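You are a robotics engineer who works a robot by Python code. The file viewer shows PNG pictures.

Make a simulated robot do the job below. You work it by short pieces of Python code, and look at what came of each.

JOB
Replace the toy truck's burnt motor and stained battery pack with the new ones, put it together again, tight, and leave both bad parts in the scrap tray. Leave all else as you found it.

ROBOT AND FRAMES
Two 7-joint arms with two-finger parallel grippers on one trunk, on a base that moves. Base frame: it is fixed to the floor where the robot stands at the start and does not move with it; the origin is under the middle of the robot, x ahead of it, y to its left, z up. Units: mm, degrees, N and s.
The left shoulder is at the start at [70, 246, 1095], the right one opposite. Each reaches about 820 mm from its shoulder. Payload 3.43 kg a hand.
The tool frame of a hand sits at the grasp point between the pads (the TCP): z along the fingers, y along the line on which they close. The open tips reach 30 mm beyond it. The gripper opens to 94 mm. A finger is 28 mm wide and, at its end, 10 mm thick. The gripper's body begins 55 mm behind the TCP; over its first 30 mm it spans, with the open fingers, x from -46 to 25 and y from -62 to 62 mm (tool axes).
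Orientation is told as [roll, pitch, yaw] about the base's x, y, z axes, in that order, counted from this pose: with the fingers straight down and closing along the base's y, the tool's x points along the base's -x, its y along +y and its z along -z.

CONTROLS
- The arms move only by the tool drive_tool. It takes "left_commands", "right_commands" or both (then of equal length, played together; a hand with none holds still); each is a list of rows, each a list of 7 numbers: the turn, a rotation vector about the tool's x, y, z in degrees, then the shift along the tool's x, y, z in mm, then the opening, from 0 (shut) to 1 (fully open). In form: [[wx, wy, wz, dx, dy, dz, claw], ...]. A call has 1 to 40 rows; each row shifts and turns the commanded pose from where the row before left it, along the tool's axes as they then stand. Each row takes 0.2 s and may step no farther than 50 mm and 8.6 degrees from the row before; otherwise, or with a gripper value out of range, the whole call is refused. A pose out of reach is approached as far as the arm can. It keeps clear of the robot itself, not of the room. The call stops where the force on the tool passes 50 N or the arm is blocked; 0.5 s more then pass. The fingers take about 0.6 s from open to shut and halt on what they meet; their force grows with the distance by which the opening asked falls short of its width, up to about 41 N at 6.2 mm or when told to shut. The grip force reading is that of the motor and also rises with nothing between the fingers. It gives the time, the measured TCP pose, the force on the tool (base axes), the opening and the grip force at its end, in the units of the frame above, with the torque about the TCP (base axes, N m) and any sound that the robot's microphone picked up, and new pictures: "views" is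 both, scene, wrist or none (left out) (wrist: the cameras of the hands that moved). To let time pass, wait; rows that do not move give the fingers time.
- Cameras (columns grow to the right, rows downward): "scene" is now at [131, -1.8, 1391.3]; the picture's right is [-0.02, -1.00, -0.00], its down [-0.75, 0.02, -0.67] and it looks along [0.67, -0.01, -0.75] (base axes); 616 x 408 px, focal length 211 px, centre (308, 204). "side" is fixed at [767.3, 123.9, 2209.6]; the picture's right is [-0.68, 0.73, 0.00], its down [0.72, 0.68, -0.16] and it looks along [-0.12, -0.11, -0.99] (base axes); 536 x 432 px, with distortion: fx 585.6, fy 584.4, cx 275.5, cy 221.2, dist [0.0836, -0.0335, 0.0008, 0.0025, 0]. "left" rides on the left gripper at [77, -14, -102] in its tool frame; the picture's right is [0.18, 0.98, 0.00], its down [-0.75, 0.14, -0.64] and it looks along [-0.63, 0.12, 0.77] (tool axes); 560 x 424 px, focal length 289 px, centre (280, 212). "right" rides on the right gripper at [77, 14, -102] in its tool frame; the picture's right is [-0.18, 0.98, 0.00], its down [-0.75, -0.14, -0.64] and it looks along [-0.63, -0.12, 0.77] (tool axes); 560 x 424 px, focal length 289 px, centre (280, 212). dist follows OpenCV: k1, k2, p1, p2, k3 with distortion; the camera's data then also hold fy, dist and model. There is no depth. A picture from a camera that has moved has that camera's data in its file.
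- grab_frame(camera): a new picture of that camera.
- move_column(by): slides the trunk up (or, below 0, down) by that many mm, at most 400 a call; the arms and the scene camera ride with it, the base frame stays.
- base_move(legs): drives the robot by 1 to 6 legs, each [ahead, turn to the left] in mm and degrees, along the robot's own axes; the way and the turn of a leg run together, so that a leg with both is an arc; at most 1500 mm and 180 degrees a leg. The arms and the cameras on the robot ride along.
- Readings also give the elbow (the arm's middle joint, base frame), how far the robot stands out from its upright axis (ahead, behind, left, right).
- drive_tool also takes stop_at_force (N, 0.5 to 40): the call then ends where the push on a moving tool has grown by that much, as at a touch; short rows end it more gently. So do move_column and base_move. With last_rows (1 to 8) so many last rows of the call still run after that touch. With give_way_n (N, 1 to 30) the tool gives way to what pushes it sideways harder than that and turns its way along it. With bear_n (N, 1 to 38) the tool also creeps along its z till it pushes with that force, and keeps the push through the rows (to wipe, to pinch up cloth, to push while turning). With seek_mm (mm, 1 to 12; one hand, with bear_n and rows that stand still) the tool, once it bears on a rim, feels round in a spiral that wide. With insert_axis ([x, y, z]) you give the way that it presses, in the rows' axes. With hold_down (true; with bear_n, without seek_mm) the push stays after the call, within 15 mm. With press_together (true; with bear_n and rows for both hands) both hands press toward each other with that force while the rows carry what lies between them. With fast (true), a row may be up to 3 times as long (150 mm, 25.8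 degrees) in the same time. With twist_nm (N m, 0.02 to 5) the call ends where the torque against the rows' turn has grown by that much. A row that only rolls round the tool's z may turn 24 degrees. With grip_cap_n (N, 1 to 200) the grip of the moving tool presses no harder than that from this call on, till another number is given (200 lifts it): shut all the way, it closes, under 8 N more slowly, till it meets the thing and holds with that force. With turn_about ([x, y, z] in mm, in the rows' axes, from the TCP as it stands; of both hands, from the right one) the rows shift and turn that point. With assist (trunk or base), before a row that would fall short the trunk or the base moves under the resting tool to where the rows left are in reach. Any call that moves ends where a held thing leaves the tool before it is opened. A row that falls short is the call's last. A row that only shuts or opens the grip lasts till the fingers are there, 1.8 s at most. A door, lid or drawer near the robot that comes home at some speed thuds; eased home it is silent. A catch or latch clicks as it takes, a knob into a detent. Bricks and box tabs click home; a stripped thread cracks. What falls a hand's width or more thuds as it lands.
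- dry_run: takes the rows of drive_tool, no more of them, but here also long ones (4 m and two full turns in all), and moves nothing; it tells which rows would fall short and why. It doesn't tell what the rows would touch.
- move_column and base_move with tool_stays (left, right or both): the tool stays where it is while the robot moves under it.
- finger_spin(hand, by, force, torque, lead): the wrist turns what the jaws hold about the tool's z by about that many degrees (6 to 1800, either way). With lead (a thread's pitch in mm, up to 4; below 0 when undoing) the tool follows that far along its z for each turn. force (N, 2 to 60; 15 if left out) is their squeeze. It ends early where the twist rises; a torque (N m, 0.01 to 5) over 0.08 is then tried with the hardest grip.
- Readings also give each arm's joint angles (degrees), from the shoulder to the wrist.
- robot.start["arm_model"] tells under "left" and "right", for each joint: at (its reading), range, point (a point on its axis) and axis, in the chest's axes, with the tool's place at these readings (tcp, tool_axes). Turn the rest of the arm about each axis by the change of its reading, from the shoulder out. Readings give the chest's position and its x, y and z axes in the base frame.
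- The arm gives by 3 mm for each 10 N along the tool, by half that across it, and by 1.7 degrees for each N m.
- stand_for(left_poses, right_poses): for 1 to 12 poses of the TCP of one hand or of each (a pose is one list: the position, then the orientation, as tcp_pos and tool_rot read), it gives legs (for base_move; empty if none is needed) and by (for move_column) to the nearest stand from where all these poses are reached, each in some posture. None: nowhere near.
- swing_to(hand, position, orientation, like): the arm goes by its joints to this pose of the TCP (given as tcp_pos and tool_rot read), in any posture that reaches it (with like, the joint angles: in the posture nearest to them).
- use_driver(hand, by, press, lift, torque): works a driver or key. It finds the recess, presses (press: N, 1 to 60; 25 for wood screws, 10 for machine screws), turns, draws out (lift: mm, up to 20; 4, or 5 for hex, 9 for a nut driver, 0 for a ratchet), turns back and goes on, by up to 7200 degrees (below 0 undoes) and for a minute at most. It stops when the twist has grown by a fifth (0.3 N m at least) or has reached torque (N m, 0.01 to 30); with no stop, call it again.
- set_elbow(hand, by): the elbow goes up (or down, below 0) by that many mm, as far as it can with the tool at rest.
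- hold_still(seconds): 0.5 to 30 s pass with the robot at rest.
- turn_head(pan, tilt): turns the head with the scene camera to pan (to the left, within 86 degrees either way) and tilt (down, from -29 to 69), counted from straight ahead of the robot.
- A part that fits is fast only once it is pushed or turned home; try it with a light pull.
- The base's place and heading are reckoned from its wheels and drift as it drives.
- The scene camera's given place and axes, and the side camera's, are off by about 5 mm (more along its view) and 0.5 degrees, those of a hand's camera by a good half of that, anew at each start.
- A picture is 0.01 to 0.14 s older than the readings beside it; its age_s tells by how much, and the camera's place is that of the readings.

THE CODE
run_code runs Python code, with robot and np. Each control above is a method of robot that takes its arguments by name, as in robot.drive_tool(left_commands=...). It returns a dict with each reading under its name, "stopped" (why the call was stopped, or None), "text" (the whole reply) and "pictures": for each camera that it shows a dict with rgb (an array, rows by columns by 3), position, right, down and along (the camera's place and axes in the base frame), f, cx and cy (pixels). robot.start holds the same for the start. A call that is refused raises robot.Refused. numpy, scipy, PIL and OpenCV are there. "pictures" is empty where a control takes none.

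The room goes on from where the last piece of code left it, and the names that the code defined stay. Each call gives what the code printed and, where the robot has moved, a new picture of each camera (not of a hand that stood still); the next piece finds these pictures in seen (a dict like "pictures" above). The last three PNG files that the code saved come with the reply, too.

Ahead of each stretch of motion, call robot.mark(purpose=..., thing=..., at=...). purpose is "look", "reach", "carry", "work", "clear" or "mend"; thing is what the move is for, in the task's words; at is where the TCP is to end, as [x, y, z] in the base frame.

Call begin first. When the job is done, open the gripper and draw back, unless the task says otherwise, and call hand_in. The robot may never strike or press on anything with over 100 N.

Request:
begin()

```text
The code runs in /workdir/runs/start0.
time: 0.0
left_tcp_pos: [453.5, 221.1, 1044.6]
left_tool_rot: [-0.1, 0.0, 0.0]
left_force: [0.5, -0.1, 0.5]
left_torque: [0.0, 0.0, 0.02]
left_gripper_width: 94.1
left_gripper_force: 0.0
left_joint angles: [169.4, 6.9, 8.2, 110.0, 10.4, -71.4, 31.2]
left_elbow: [152.9, 276.9, 1370.3]
right_tcp_pos: [421.2, -563.6, 1006.0]
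right_tool_rot: [-0.2, 0.0, 0.0]
right_force: [0.3, -0.8, -0.5]
right_torque: [-0.01, -0.02, 0.0]
right_gripper_width: 93.8
right_gripper_force: 0.1
right_joint angles: [151.5, 12.2, -44.5, 90.2, 33.5, -72.7, -30.7]
right_elbow: [225.8, -326.8, 1329.6]
trunk travel left (down, up): [-675.0, 165.0]
robot x, y, heading: [2.3, -0.4, 0.2]
stands out: [510.0, 272.0, 332.0, 625.0]
chest position: [0.5, -0.9, 1095.1]
chest axes: [[1.0, 0.0, -0.0001], [0.0, 1.0, 0.0001], [0.0001, -0.0001, 1.0]]
head pan, tilt: [-1.2, 48.3]
at 0 s; pictures: scene, right, left, side
```

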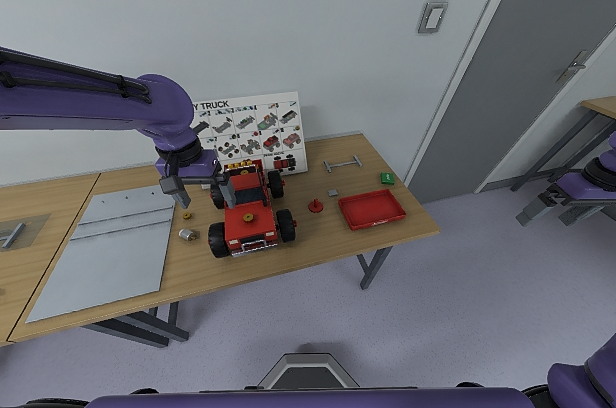

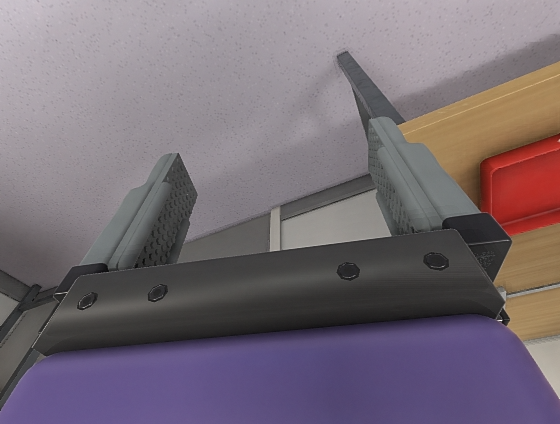

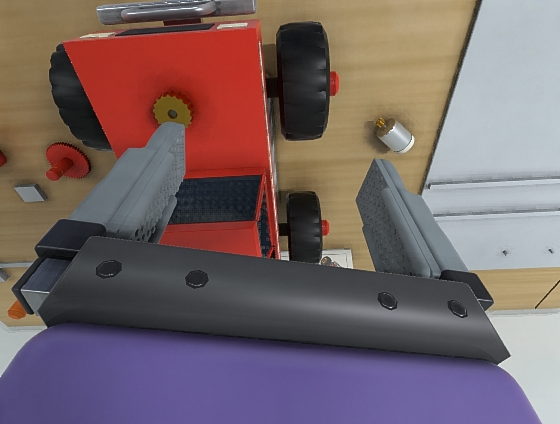

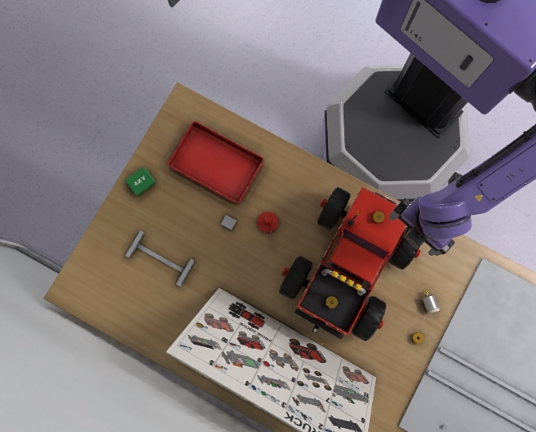

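```python
from PIL import Image
import numpy as np, cv2
print(robot.start.keys())
P=robot.start['pictures']
for k,v in P.items():
    print(k,{a:(b if a!='rgb' else b.shape) for a,b in v.items()})
def crop(p,box,s,name):
    im=Image.fromarray(p['rgb'] if isinstance(p,dict) else p).crop(box)
    im=im.resize((int(im.width*s),int(im.height*s)),Image.BICUBIC); im.save(name)
crop(P['scene'],(150,80,430,280),5,'a.png')
crop(P['side'],(260,170,460,350),6,'b.png')
crop(P['side'],(160,280,390,432),6,'c.png')
print(robot.start['arm_model'])
```

```text
dict_keys(['stopped', 'text', 'time', 'left_tcp_pos', 'left_tool_rot', 'left_force', 'left_torque', 'left_gripper_width', 'left_gripper_force', 'left_joint angles', 'left_elbow', 'right_tcp_pos', 'right_tool_rot', 'right_force', 'right_torque', 'right_gripper_width', 'right_gripper_force', 'right_joint angles', 'right_elbow', 'trunk travel left (down, up)', 'robot x, y, heading', 'stands out', 'chest position', 'chest axes', 'head pan, tilt', 'pictures', 'arm_model'])
scene {'position': array([ 131. ,   -1.8, 1391.3]), 'right': array([-2.010e-02, -9.998e-01, -1.000e-04]), 'down': array([-0.7466,  0.0151, -0.6651]), 'along': array([ 0.665 , -0.0133, -0.7467]), 'f': 211.2, 'cx': 308.0, 'cy': 204.0, 'age_s': 0.084, 'rgb': (408, 616, 3)}
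right {'position': array([ 344.2, -548.4, 1107. ]), 'right': array([0.1822, 0.9833, 0.    ]), 'down': array([ 0.7543, -0.1398,  0.6416]), 'along': array([ 0.6309, -0.1169, -0.7671]), 'f': 288.7, 'cx': 280.0, 'cy': 212.0, 'age_s': 0.077, 'rgb': (424, 560, 3)}
left {'position': array([ 376.3,  206.6, 1146.8]), 'right': array([-1.846e-01,  9.828e-01,  2.000e-04]), 'down': array([0.753 , 0.1413, 0.6428]), 'along': array([ 0.6317,  0.1188, -0.7661]), 'f': 288.7, 'cx': 280.0, 'cy': 212.0, 'age_s': 0.085, 'rgb': (424, 560, 3)}
side {'position': array([ 767.3,  123.9, 2209.6]), 'right': array([-0.6839,  0.7296,  0.    ]), 'down': array([ 0.7202,  0.6751, -0.1596]), 'along': array([-0.1164, -0.1092, -0.9872]), 'f': 585.6, 'cx': 275.5, 'cy': 221.2, 'fy': 584.4, 'dist': array([ 0.0836, -0.0335,  0.0008,  0.0025,  0.    ]), 'model': 'radial', 'age_s': 0.094, 'rgb': (432, 536, 3)}
{'left': {'at': [169.45, 6.89, 8.15, 110.01, 10.35, -71.4, 31.24], 'range': [[-66.0, 170.0], [-23.0, 147.0], [-147.0, 147.0], [2.0, 144.0], [-164.0, 164.0], [-164.0, 164.0], [-172.0, 172.0]], 'point': [[69.9, 177.2, 0.1], [69.9, 246.4, 0.1], [85.7, 256.8, 84.8], [151.4, 277.0, 277.8], [257.9, 260.3, 251.0], [452.4, 220.9, 139.9], [452.5, 220.9, 84.9]], 'axis': [[0.0, -1.0, 0.0001], [-0.9831, 0.0, 0.183], [-0.1817, -0.1201, -0.976], [0.1177, 0.9827, -0.1428], [-0.8552, 0.1734, 0.4884], [-0.4495, -0.7404, 0.4999], [-0.001, 0.0002, 1.0]], 'slides': [False, False, False, False, False, False, False], 'tcp': [452.6, 220.9, -50.1], 'tool_axes': [[-1.0, -0.0002, -0.001], [-0.0002, 1.0, -0.0002], [0.001, -0.0002, -1.0]]}, 'right': {'at': [151.49, 12.18, -44.45, 90.2, 33.46, -72.66, -30.73], 'range': [[-66.0, 170.0], [-23.0, 147.0], [-147.0, 147.0], [2.0, 144.0], [-164.0, 164.0], [-164.0, 164.0], [-172.0, 172.0]], 'point':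 [[69.9, -177.0, 0.1], [69.9, -246.2, 0.1], [110.4, -264.5, 74.7], [221.4, -327.5, 234.9], [294.8, -407.0, 209.6], [421.0, -562.6, 102.0], [421.0, -562.6, 47.0]], 'axis': [[0.0, -1.0, 0.0001], [0.8788, 0.0, -0.4772], [0.4665, -0.2109, 0.859], [0.6873, 0.6978, -0.2019], [0.5552, -0.6838, -0.4734], [-0.4424, -0.7443, -0.5002], [0.0003, -0.0001, -1.0]], 'slides': [False, False, False, False, False, False, False], 'tcp': [421.1, -562.6, -88.0], 'tool_axes': [[-1.0, 0.0001, -0.0003], [0.0001, 1.0, -0.0001], [0.0003, -0.0001, -1.0]]}}
at 0 s; pictures: a.png, b.png, c.png
```

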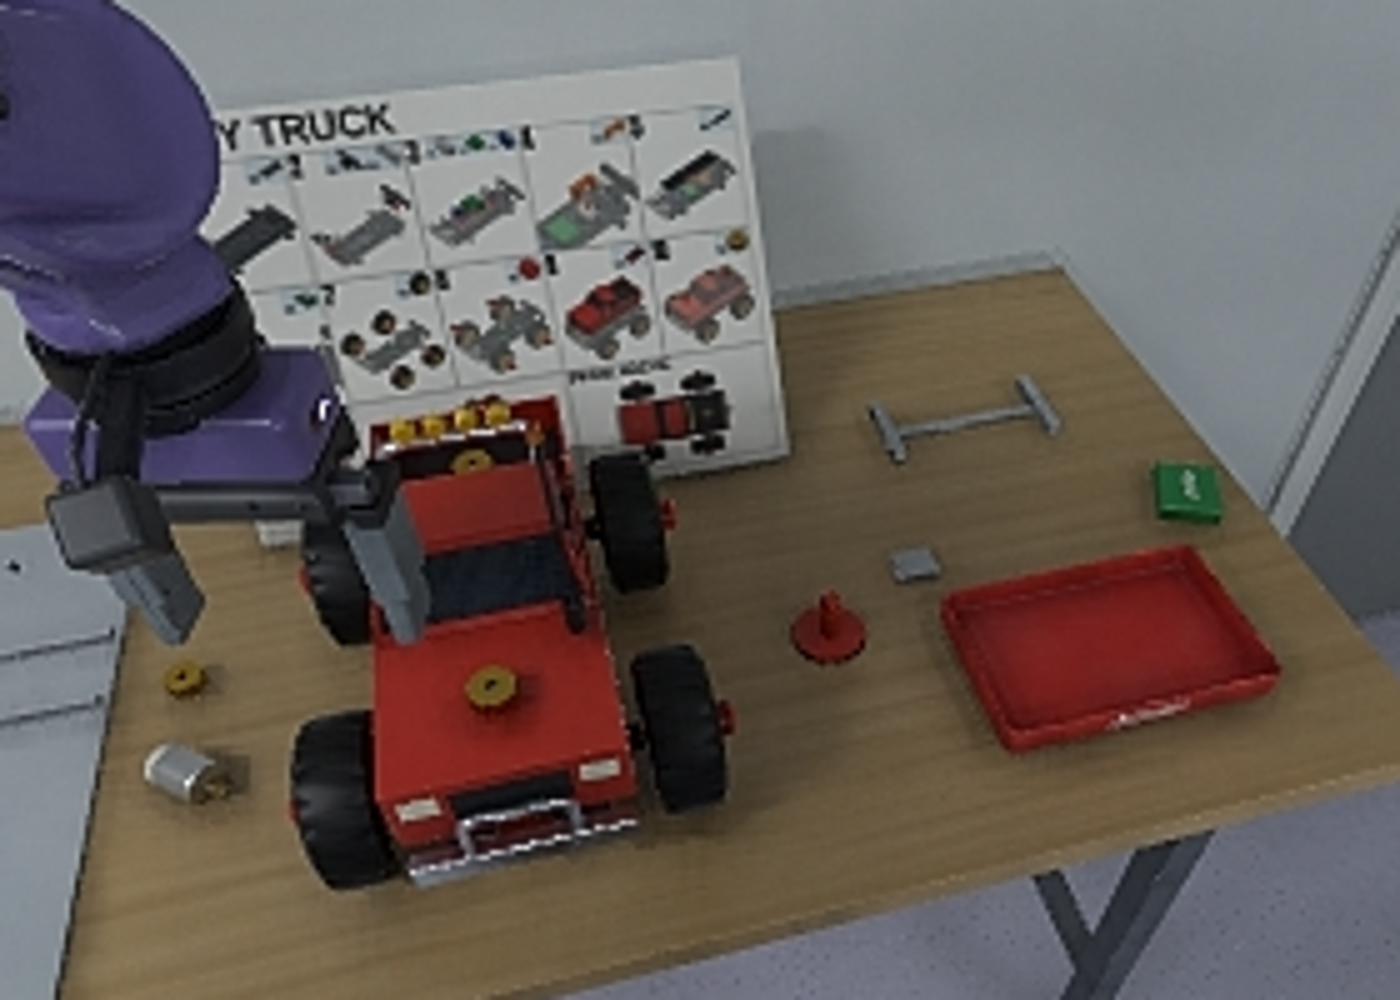

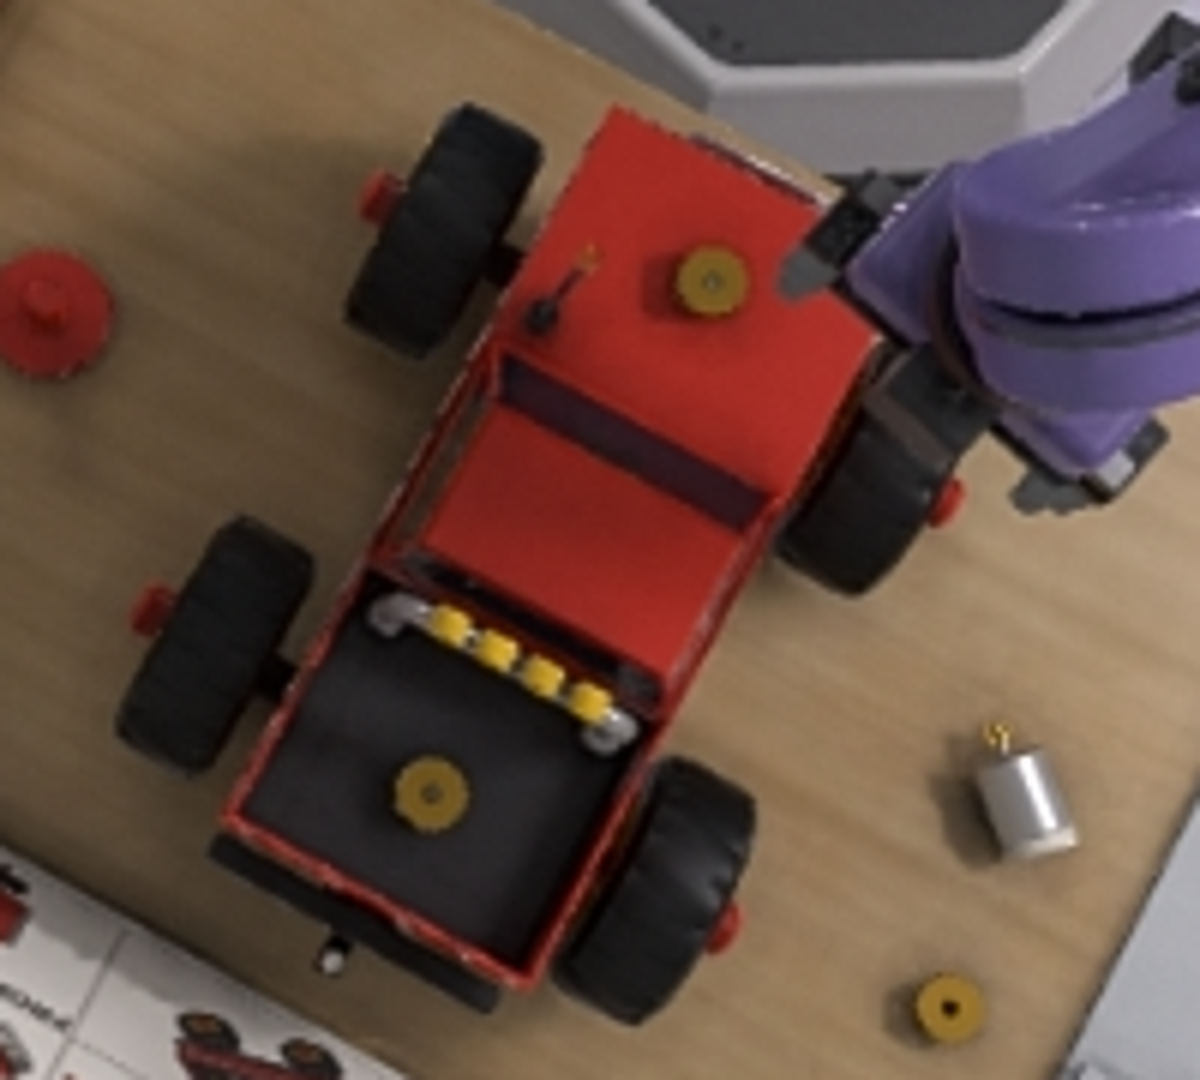

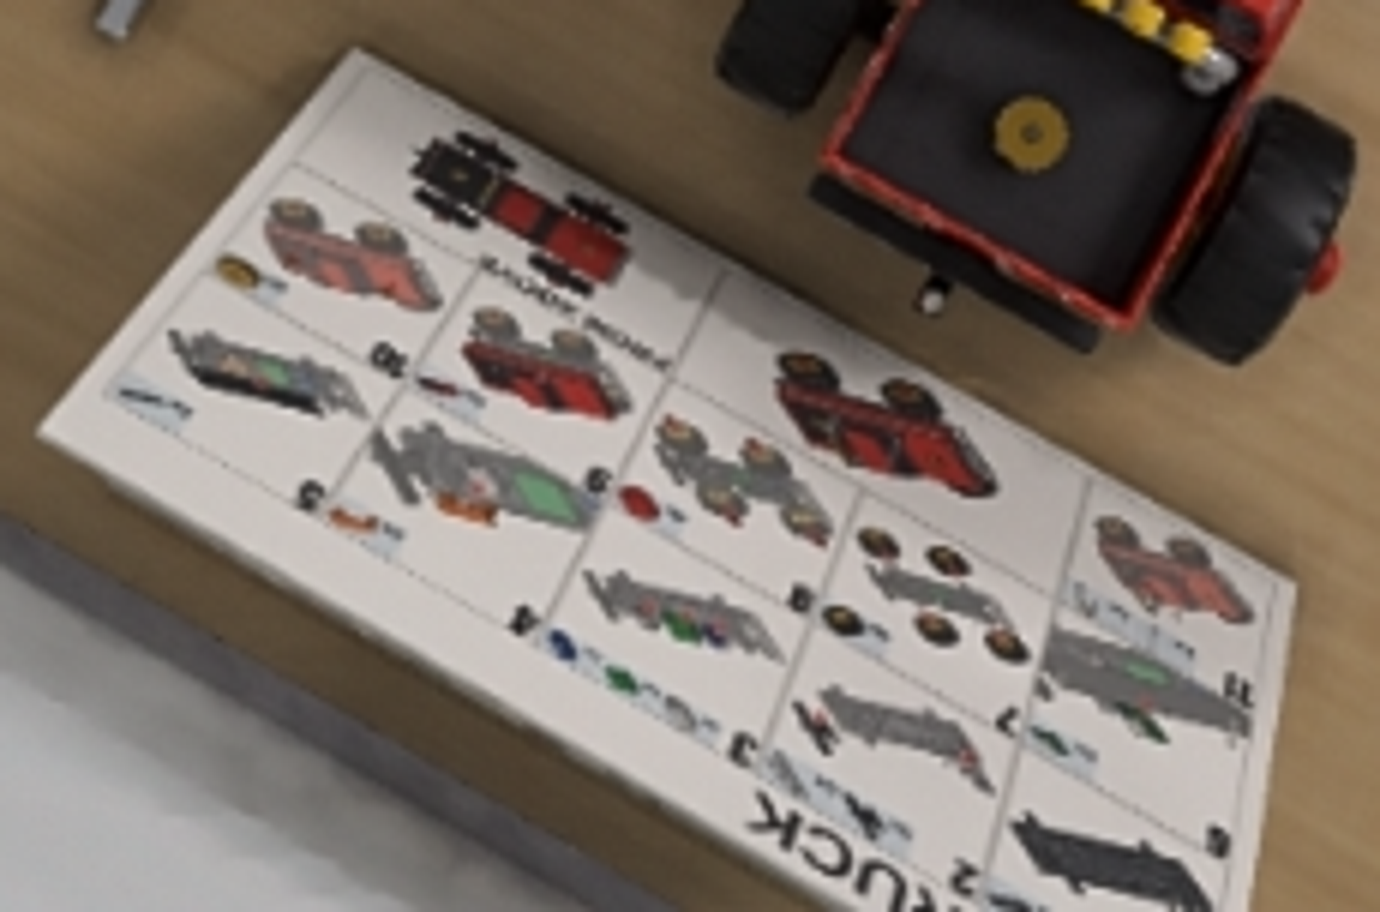

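```python
from scipy.spatial.transform import Rotation as Rot
np.set_printoptions(precision=1,suppress=True,linewidth=150)
def ray(p,u,v):
    fx=p['f']; fy=p.get('fy',fx)
    if 'dist' in p:
        K=np.array([[fx,0,p['cx']],[0,fy,p['cy']],[0,0,1]])
        x,y=cv2.undistortPoints(np.array([[[u,v]]],float),K,np.array(p['dist'],float))[0,0]
    else:
        x=(u-p['cx'])/fx; y=(v-p['cy'])/fy
    d=x*np.array(p['right'])+y*np.array(p['down'])+np.array(p['along'])
    return np.array(p['position'],float),d/np.linalg.norm(d)
def proj(p,X):
    X=np.atleast_2d(X)-np.array(p['position'])
    x=X@np.array(p['right']);y=X@np.array(p['down']);z=X@np.array(p['along'])
    x=x/z;y=y/z
    if 'dist' in p:
        k1,k2,p1,p2,k3=p['dist']; r2=x*x+y*y; f=1+k1*r2+k2*r2**2+k3*r2**3
        x,y=x*f+2*p1*x*y+p2*(r2+2*x*x), y*f+p1*(r2+2*y*y)+2*p2*x*y
    return np.stack([p['cx']+p['f']*x,p['cy']+p.get('fy',p['f'])*y],-1)
def onz(p,u,v,z):
    o,d=ray(p,u,v); return o+d*(z-o[2])/d[2]
def tri(*obs):
    A=np.zeros((3,3));b=np.zeros(3);rs=[]
    for p,u,v in obs:
        o,d=ray(p,u,v);M=np.eye(3)-np.outer(d,d);A+=M;b+=M@o;rs.append((o,M))
    X=np.linalg.solve(A,b)
    return X,np.array([np.linalg.norm(M@(X-o)) for o,M in rs])
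S=P['scene'];D=P['side'];L=P['left']
def sc(x,y): return (S,150+x/5,80+y/5)
def sd(x,y): return (D,260+x/6,170+y/6)
print('front nut',tri(sc(491,685),sd(712,281)),tri(sc(491,685),sd(712,281),(L,172.5,112)))
print('rear nut',tri(sc(472,461),sd(431,793)))
print('spare nut',tri(sc(185,678),sd(950,1008)))
print('motor',tri(sc(180,770),sd(1027,803)),tri(sc(180,770),sd(1027,803),(L,397,137)))
print('red gear',tri(sc(829,597),sd(44,295)))
print('battery',tri(sc(1187,485),(D,140,181)))
print('table corner',tri((S,439,232),(D,178,83)),tri((S,361,131),(D,45,297)))
print('hood corner',tri(sc(630,752),sd(615,106)),tri(sc(630,752),sd(615,106),(L,64,42)))
crop(L,(0,0,560,300),2.5,'a.png')
crop(D,(100,100,300,300),6,'b.png')
crop(S,(180,85,320,185),10,'c.png')
```

```text
front nut (array([463.6, 141.7, 972.1]), array([0.6, 0.6])) (array([462.8, 145.4, 964.1]), array([5.8, 4.2, 7.4]))
rear nut (array([664.3, 191.8, 951.3]), array([0.7, 0.7]))
spare nut (array([580.1, 394.1, 837.8]), array([0.1, 0.1]))
motor (array([502.2, 365. , 844.7]), array([1.3, 1.3])) (array([500. , 365.5, 841.2]), array([3.8, 2.4, 5. ]))
red gear (array([618.4, -39.8, 867.2]), array([1.9, 1.9]))
battery (array([ 756.4, -328.3,  841.8]), array([1.5, 1.5]))
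table corner (array([ 515.1, -444.8,  811.5]), array([3.9, 3.9])) (array([1094.6, -287.5,  849.3]), array([2.9, 2.9]))
hood corner (array([434.7,  72.5, 952.8]), array([0.3, 0.3])) (array([435.7,  75.4, 943.7]), array([4.8, 4.5, 6. ]))
at 0 s; pictures: a.png, b.png, c.png
```

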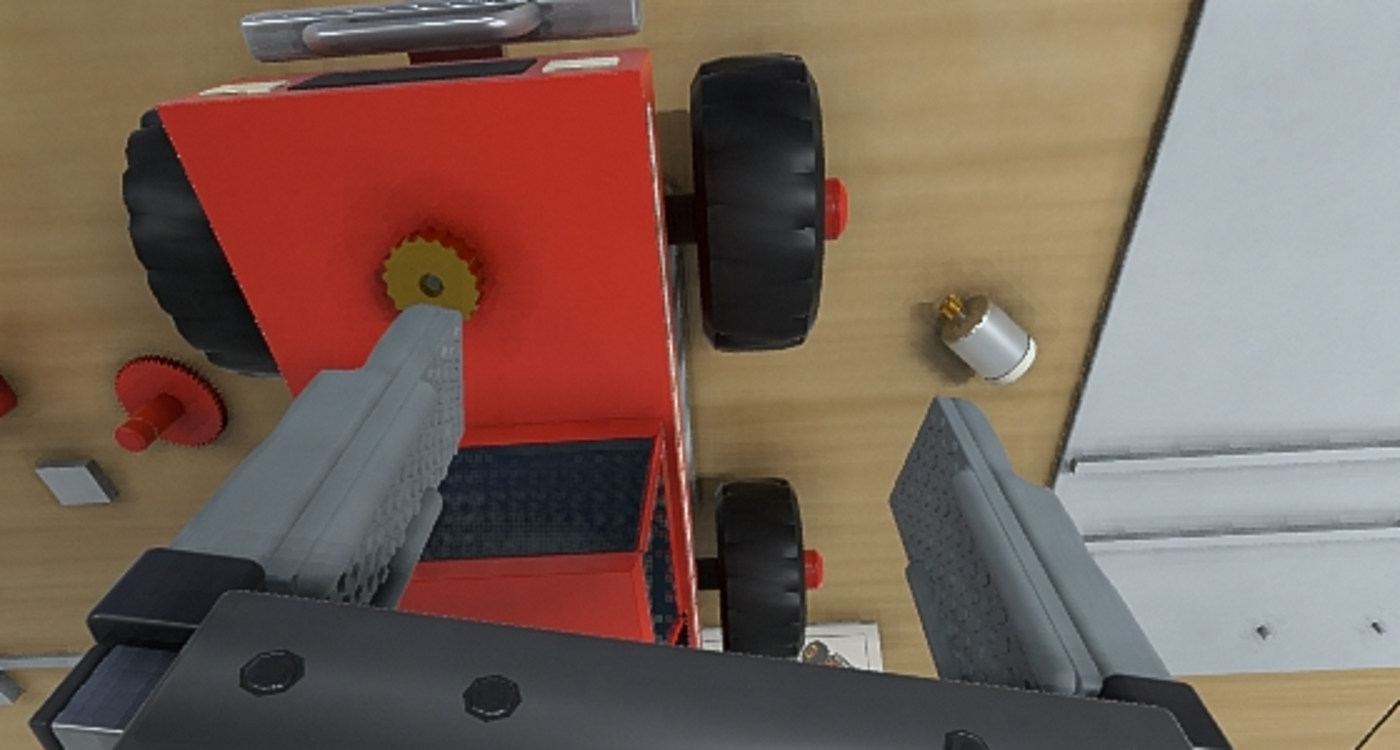

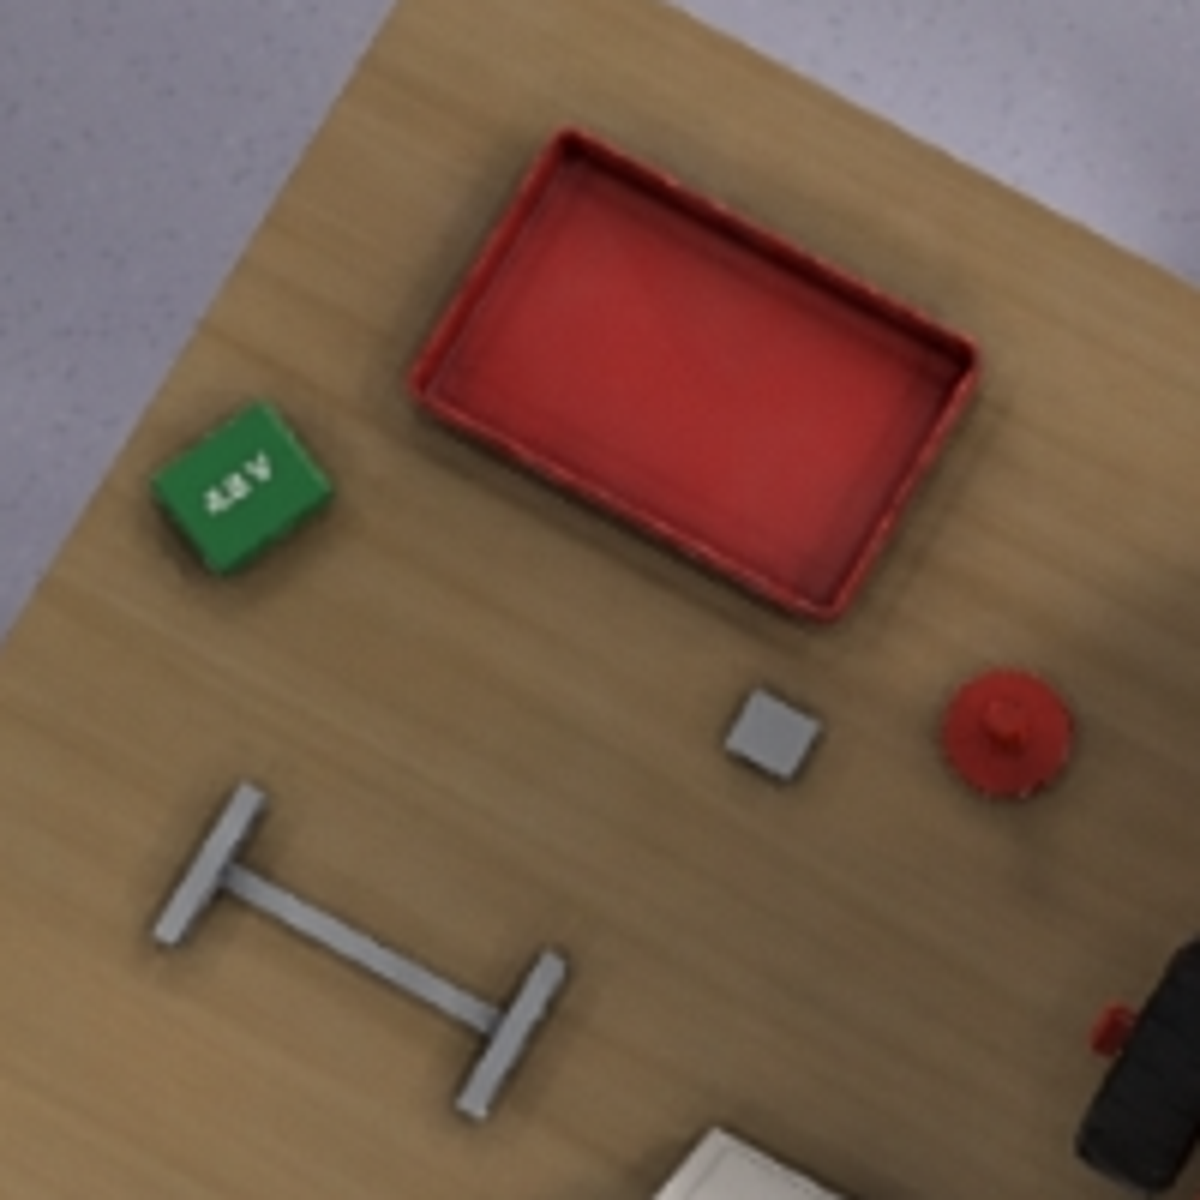

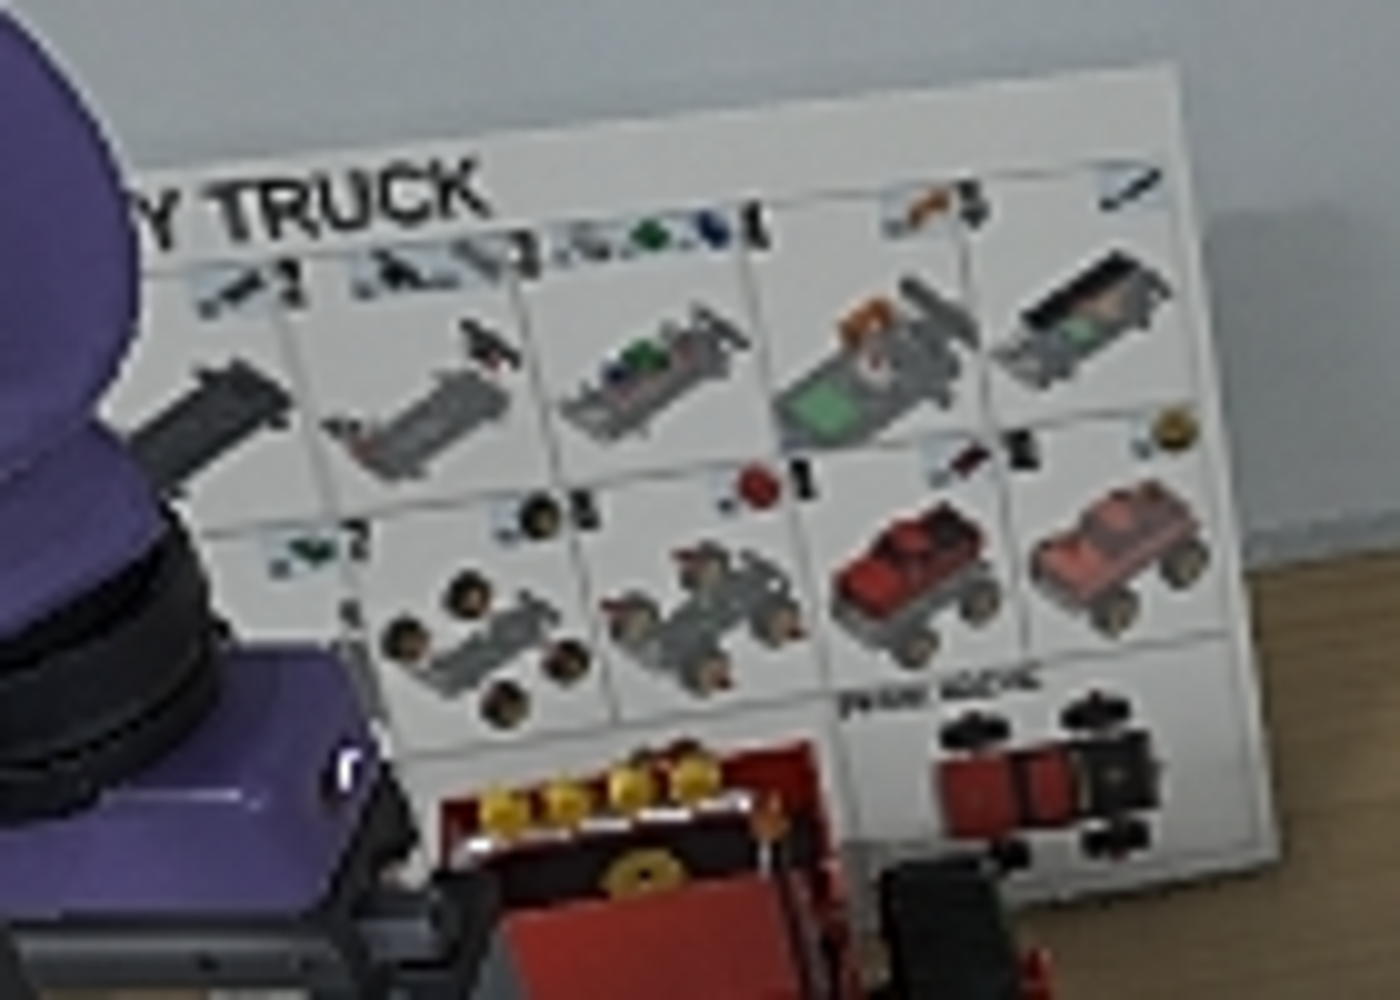

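```python
crop(S,(0,160,230,350),6,'a.png')
crop(D,(370,240,536,432),6,'b.png')
# rectify the card from the side picture
src=np.float32([[160+38/6,280+432/6],[160+357/6,280+46/6],[160+1297/6,280+582/6],[160+1235/6,280+1070/6]])
dst=np.float32([[1600,0],[1600,1100],[0,1100],[0,0]])
H=cv2.getPerspectiveTransform(src,dst)
Image.fromarray(cv2.warpPerspective(D['rgb'],H,(1600,1100),flags=cv2.INTER_LANCZOS4)).save('c.png')
g=robot.grab_frame(camera='side'); print(g.keys()); 
print(np.abs(g['pictures']['side']['rgb'].astype(int)-D['rgb']).mean())
```

```text
dict_keys(['stopped', 'text', 'taken', 'pictures'])
0.8022416850930533
at 0 s; pictures: a.png, b.png, c.png
```

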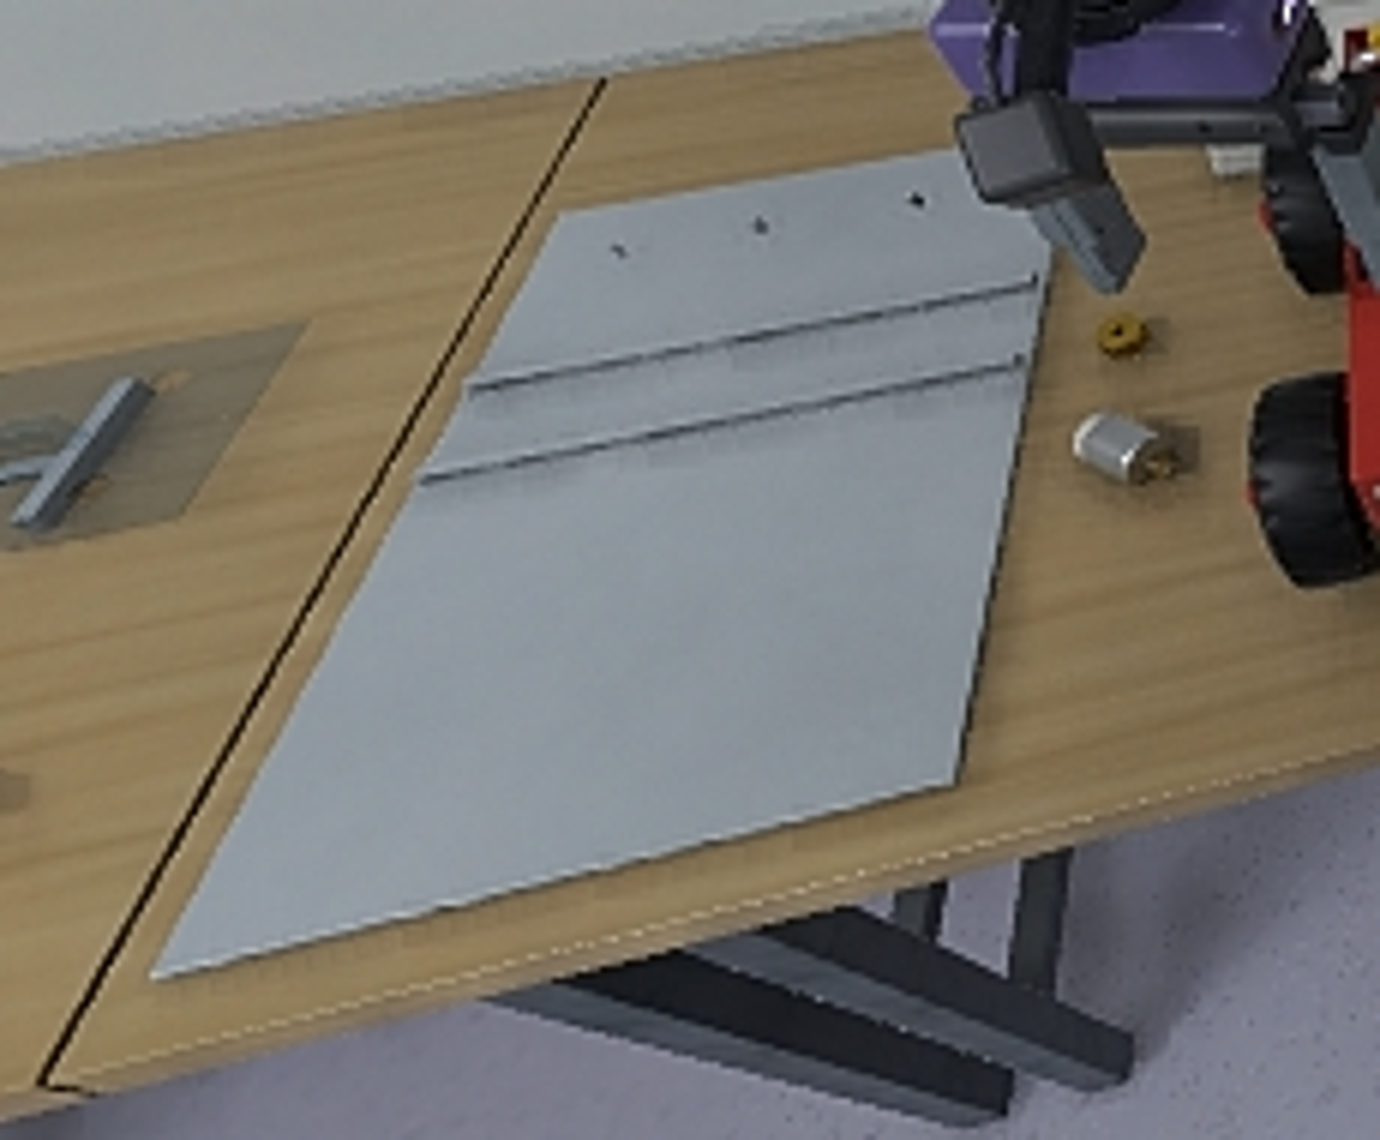

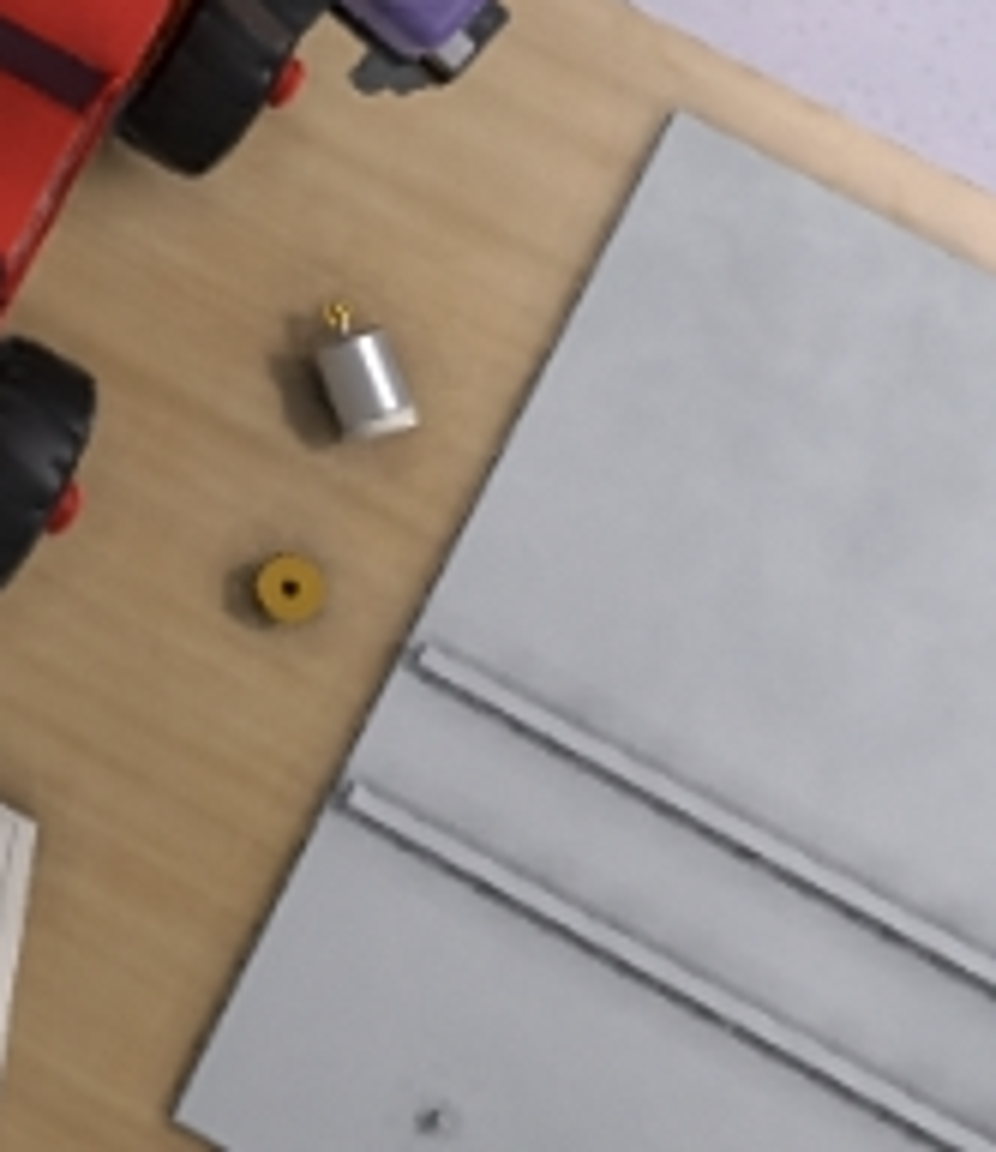

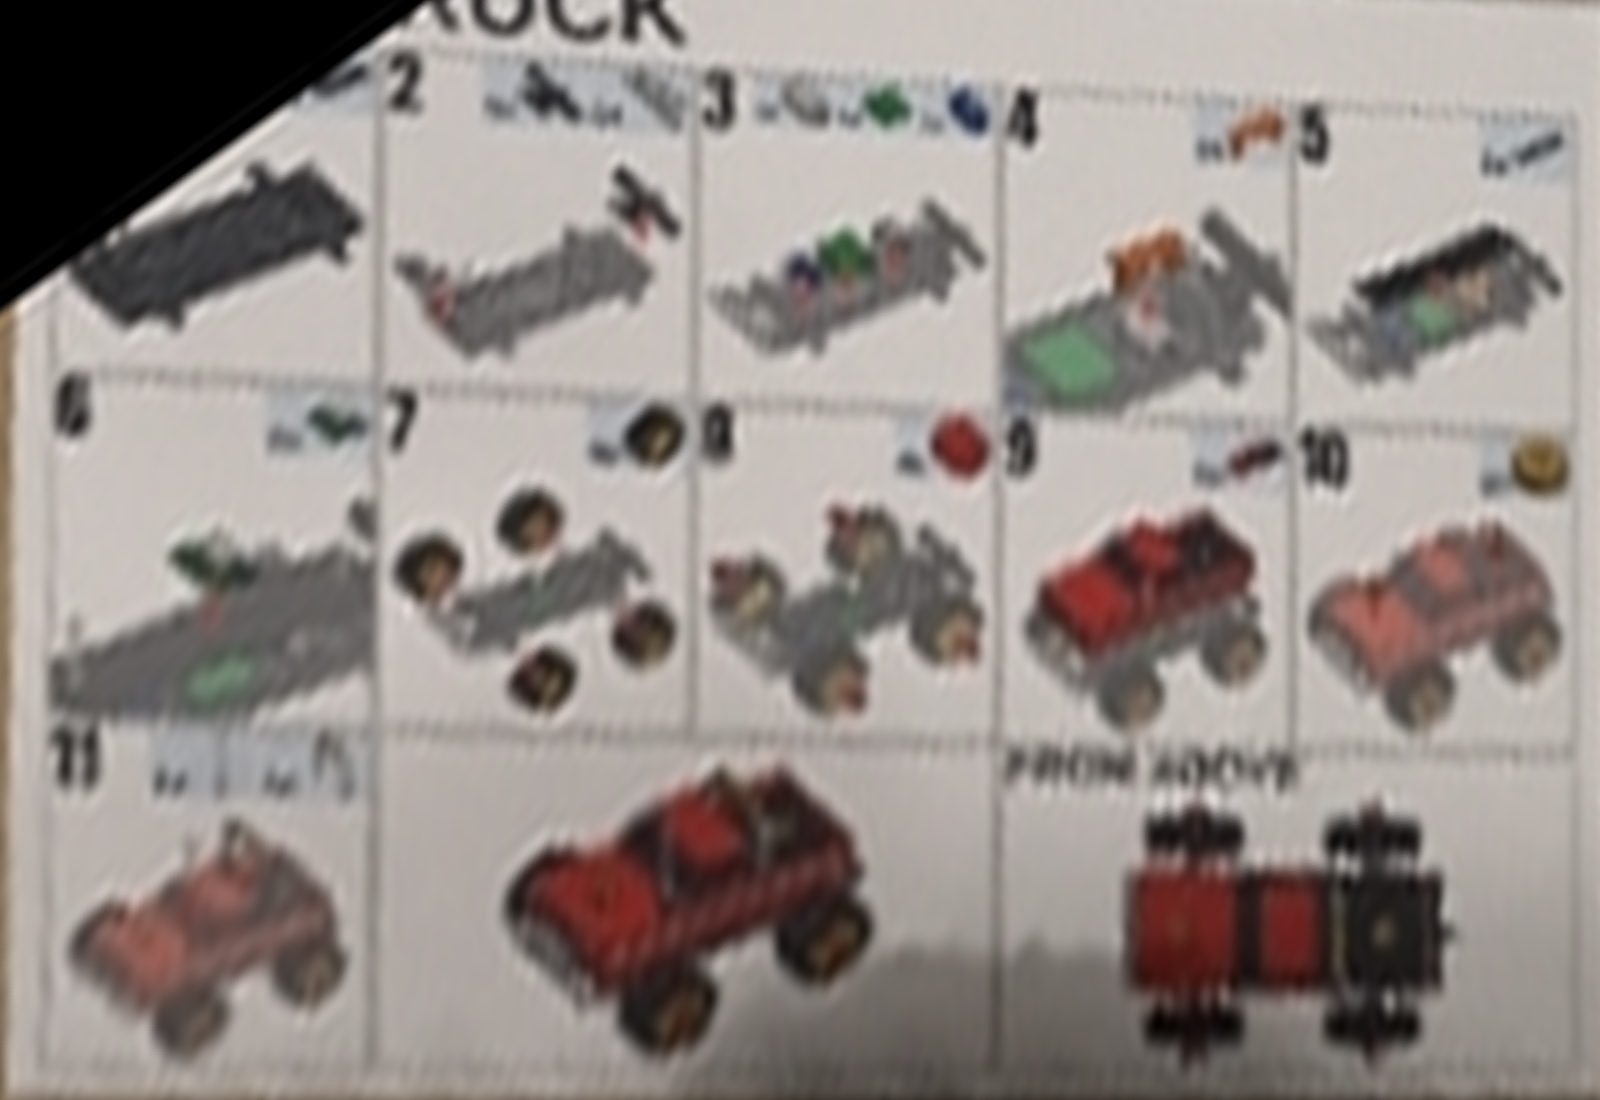

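```python
def zoom(p,box,s,name=None,pts=None,grid=10,gamma=1.0):
    a=p['rgb'] if isinstance(p,dict) else p
    a=(255*(a/255.)**gamma).astype(np.uint8)
    x0,y0,x1,y1=box
    im=cv2.resize(np.ascontiguousarray(a[y0:y1,x0:x1]),None,fx=s,fy=s,interpolation=cv2.INTER_CUBIC)
    if grid:
        for x in range((x0//grid+1)*grid,x1,grid):
            X=int((x-x0)*s); cv2.line(im,(X,0),(X,10),(255,255,0),1); cv2.putText(im,str(x),(X-12,22),cv2.FONT_HERSHEY_SIMPLEX,0.4,(255,255,0),1)
        for y in range((y0//grid+1)*grid,y1,grid):
            Y=int((y-y0)*s); cv2.line(im,(0,Y),(10,Y),(255,255,0),1); cv2.putText(im,str(y),(12,Y+4),cv2.FONT_HERSHEY_SIMPLEX,0.4,(255,255,0),1)
    if pts is not None:
        for u,v in np.atleast_2d(pts):
            cv2.drawMarker(im,(int((u-x0)*s),int((v-y0)*s)),(0,255,255),cv2.MARKER_CROSS,9,1)
    if name: Image.fromarray(im).save(name)
    return im
zoom(S,(200,150,310,270),10,'a.png',gamma=0.7)
zoom(D,(275,180,420,345),8,'b.png',gamma=0.7)
print('ant tip',tri(sc(535,432),sd(590,255)),'ant base',tri(sc(577,618),sd(541,318)))
print('lamp1',tri(sc(497,413),sd(451,625)),'lamp4',tri(sc(401,431),sd(591,701)))
print('roof FR',tri(sc(556,534),sd(500,400)),'roof RR',tri(sc(535,461),sd(419,543)))
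print('tail R',tri(sc(556,396),sd(222,822)),'tail L',tri(sc(371,427),sd(531,988)))
for u,v in [(0+955/6,160+783/6),(152/6,160+977/6),(560/6,160+212/6),(618/6,160+250/6),(760/6,160+226/6),(917/6,160+201/6),(1035/6,160+280/6),(1020/6,160+358/6),(468/6,160+383/6),(420/6,160+478/6)]:
    print(onz(S,u,v,832))
for u,v in [(678,111),(176,1118),(430,1120),(425,660),(355,795)]: print('side',onz(D,370+u/6,240+v/6,832))
```

```text
ant tip (array([ 513.5,  105.5, 1091.9]), array([0.1, 0.1])) ant base (array([513.9, 105.8, 965.6]), array([0.1, 0.1]))
lamp1 (array([ 623.7,  155.2, 1019.7]), array([0.5, 0.5])) lamp4 (array([ 610.2,  206.8, 1018.3]), array([0.8, 0.8]))
roof FR (array([550.6, 116.2, 993.5]), array([0.9, 0.9])) roof RR (array([606.9, 131.9, 998.6]), array([3.6, 3.6]))
tail R (array([722.7, 144.5, 958.4]), array([0.3, 0.3])) tail L (array([691. , 261.2, 958.9]), array([0.3, 0.3]))
[335.9 381.  832. ]
[266.6 663.6 832. ]
[687.8 777.5 832. ]
[655.1 722.2 832. ]
[673.3 648.3 832. ]
[692.9 562.9 832. ]
[626.2 463.6 832. ]
[568.6 448.7 832. ]
[557.4 742.7 832. ]
[496.7 724.9 832. ]
side [338.6 384.4 832. ]
side [754.7 488.8 832. ]
side [690.6 556.4 832. ]
side [564.8 449.  832. ]
side [620.8 462.  832. ]
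at 0 s; pictures: a.png, b.png
```

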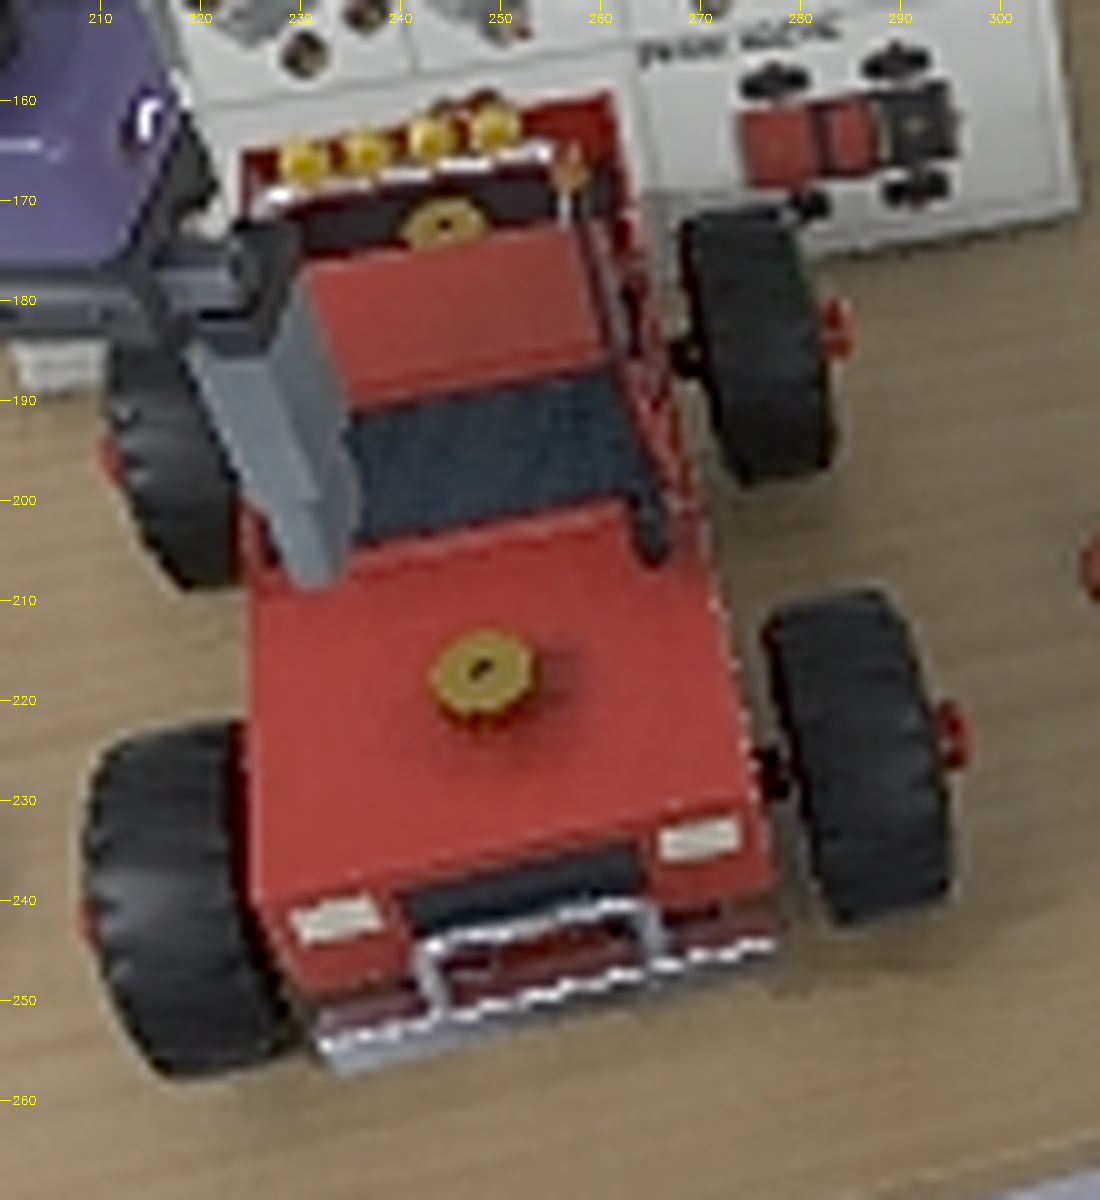

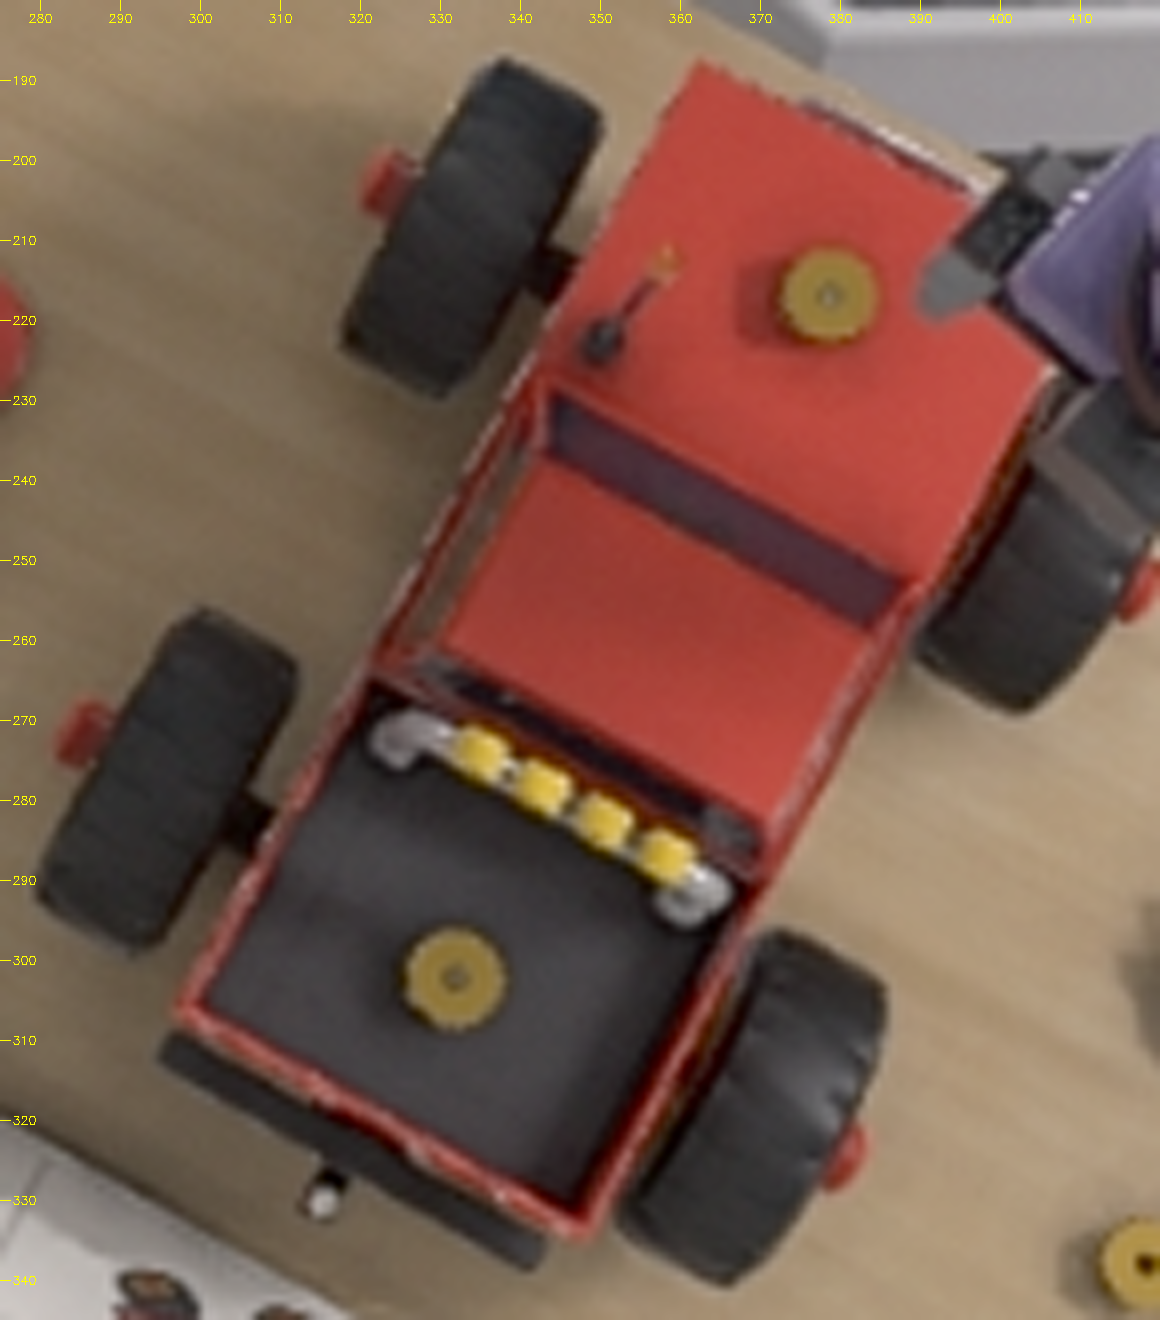

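```python
R0=np.diag([-1.,1,-1])
def Rm(rpy): return Rot.from_euler('xyz',rpy,degrees=True).as_matrix()@R0
def T(r,h): return np.array(r[h+'_tcp_pos'],float),Rm(r[h+'_tool_rot'])
p,R=T(robot.start,'left')
def box(x0,x1,y0,y1,z0,z1): return np.array([[x,y,z] for x in(x0,x1) for y in (y0,y1) for z in (z0,z1)],float)
B=box(-46,25,-62,62,-85,-55)
zoom(S,(130,70,250,220),8,'a.png',pts=proj(S,B@R.T+p),gamma=0.7)
zoom(D,(380,170,500,270),10,'b.png',pts=proj(D,B@R.T+p),gamma=0.7)
p2,R2=T(robot.start,'right')
zoom(S,(500,130,616,240),10,'c.png',pts=proj(S,B@R2.T+p2),gamma=0.7)
```

```text
at 0 s; pictures: a.png, b.png, c.png
```

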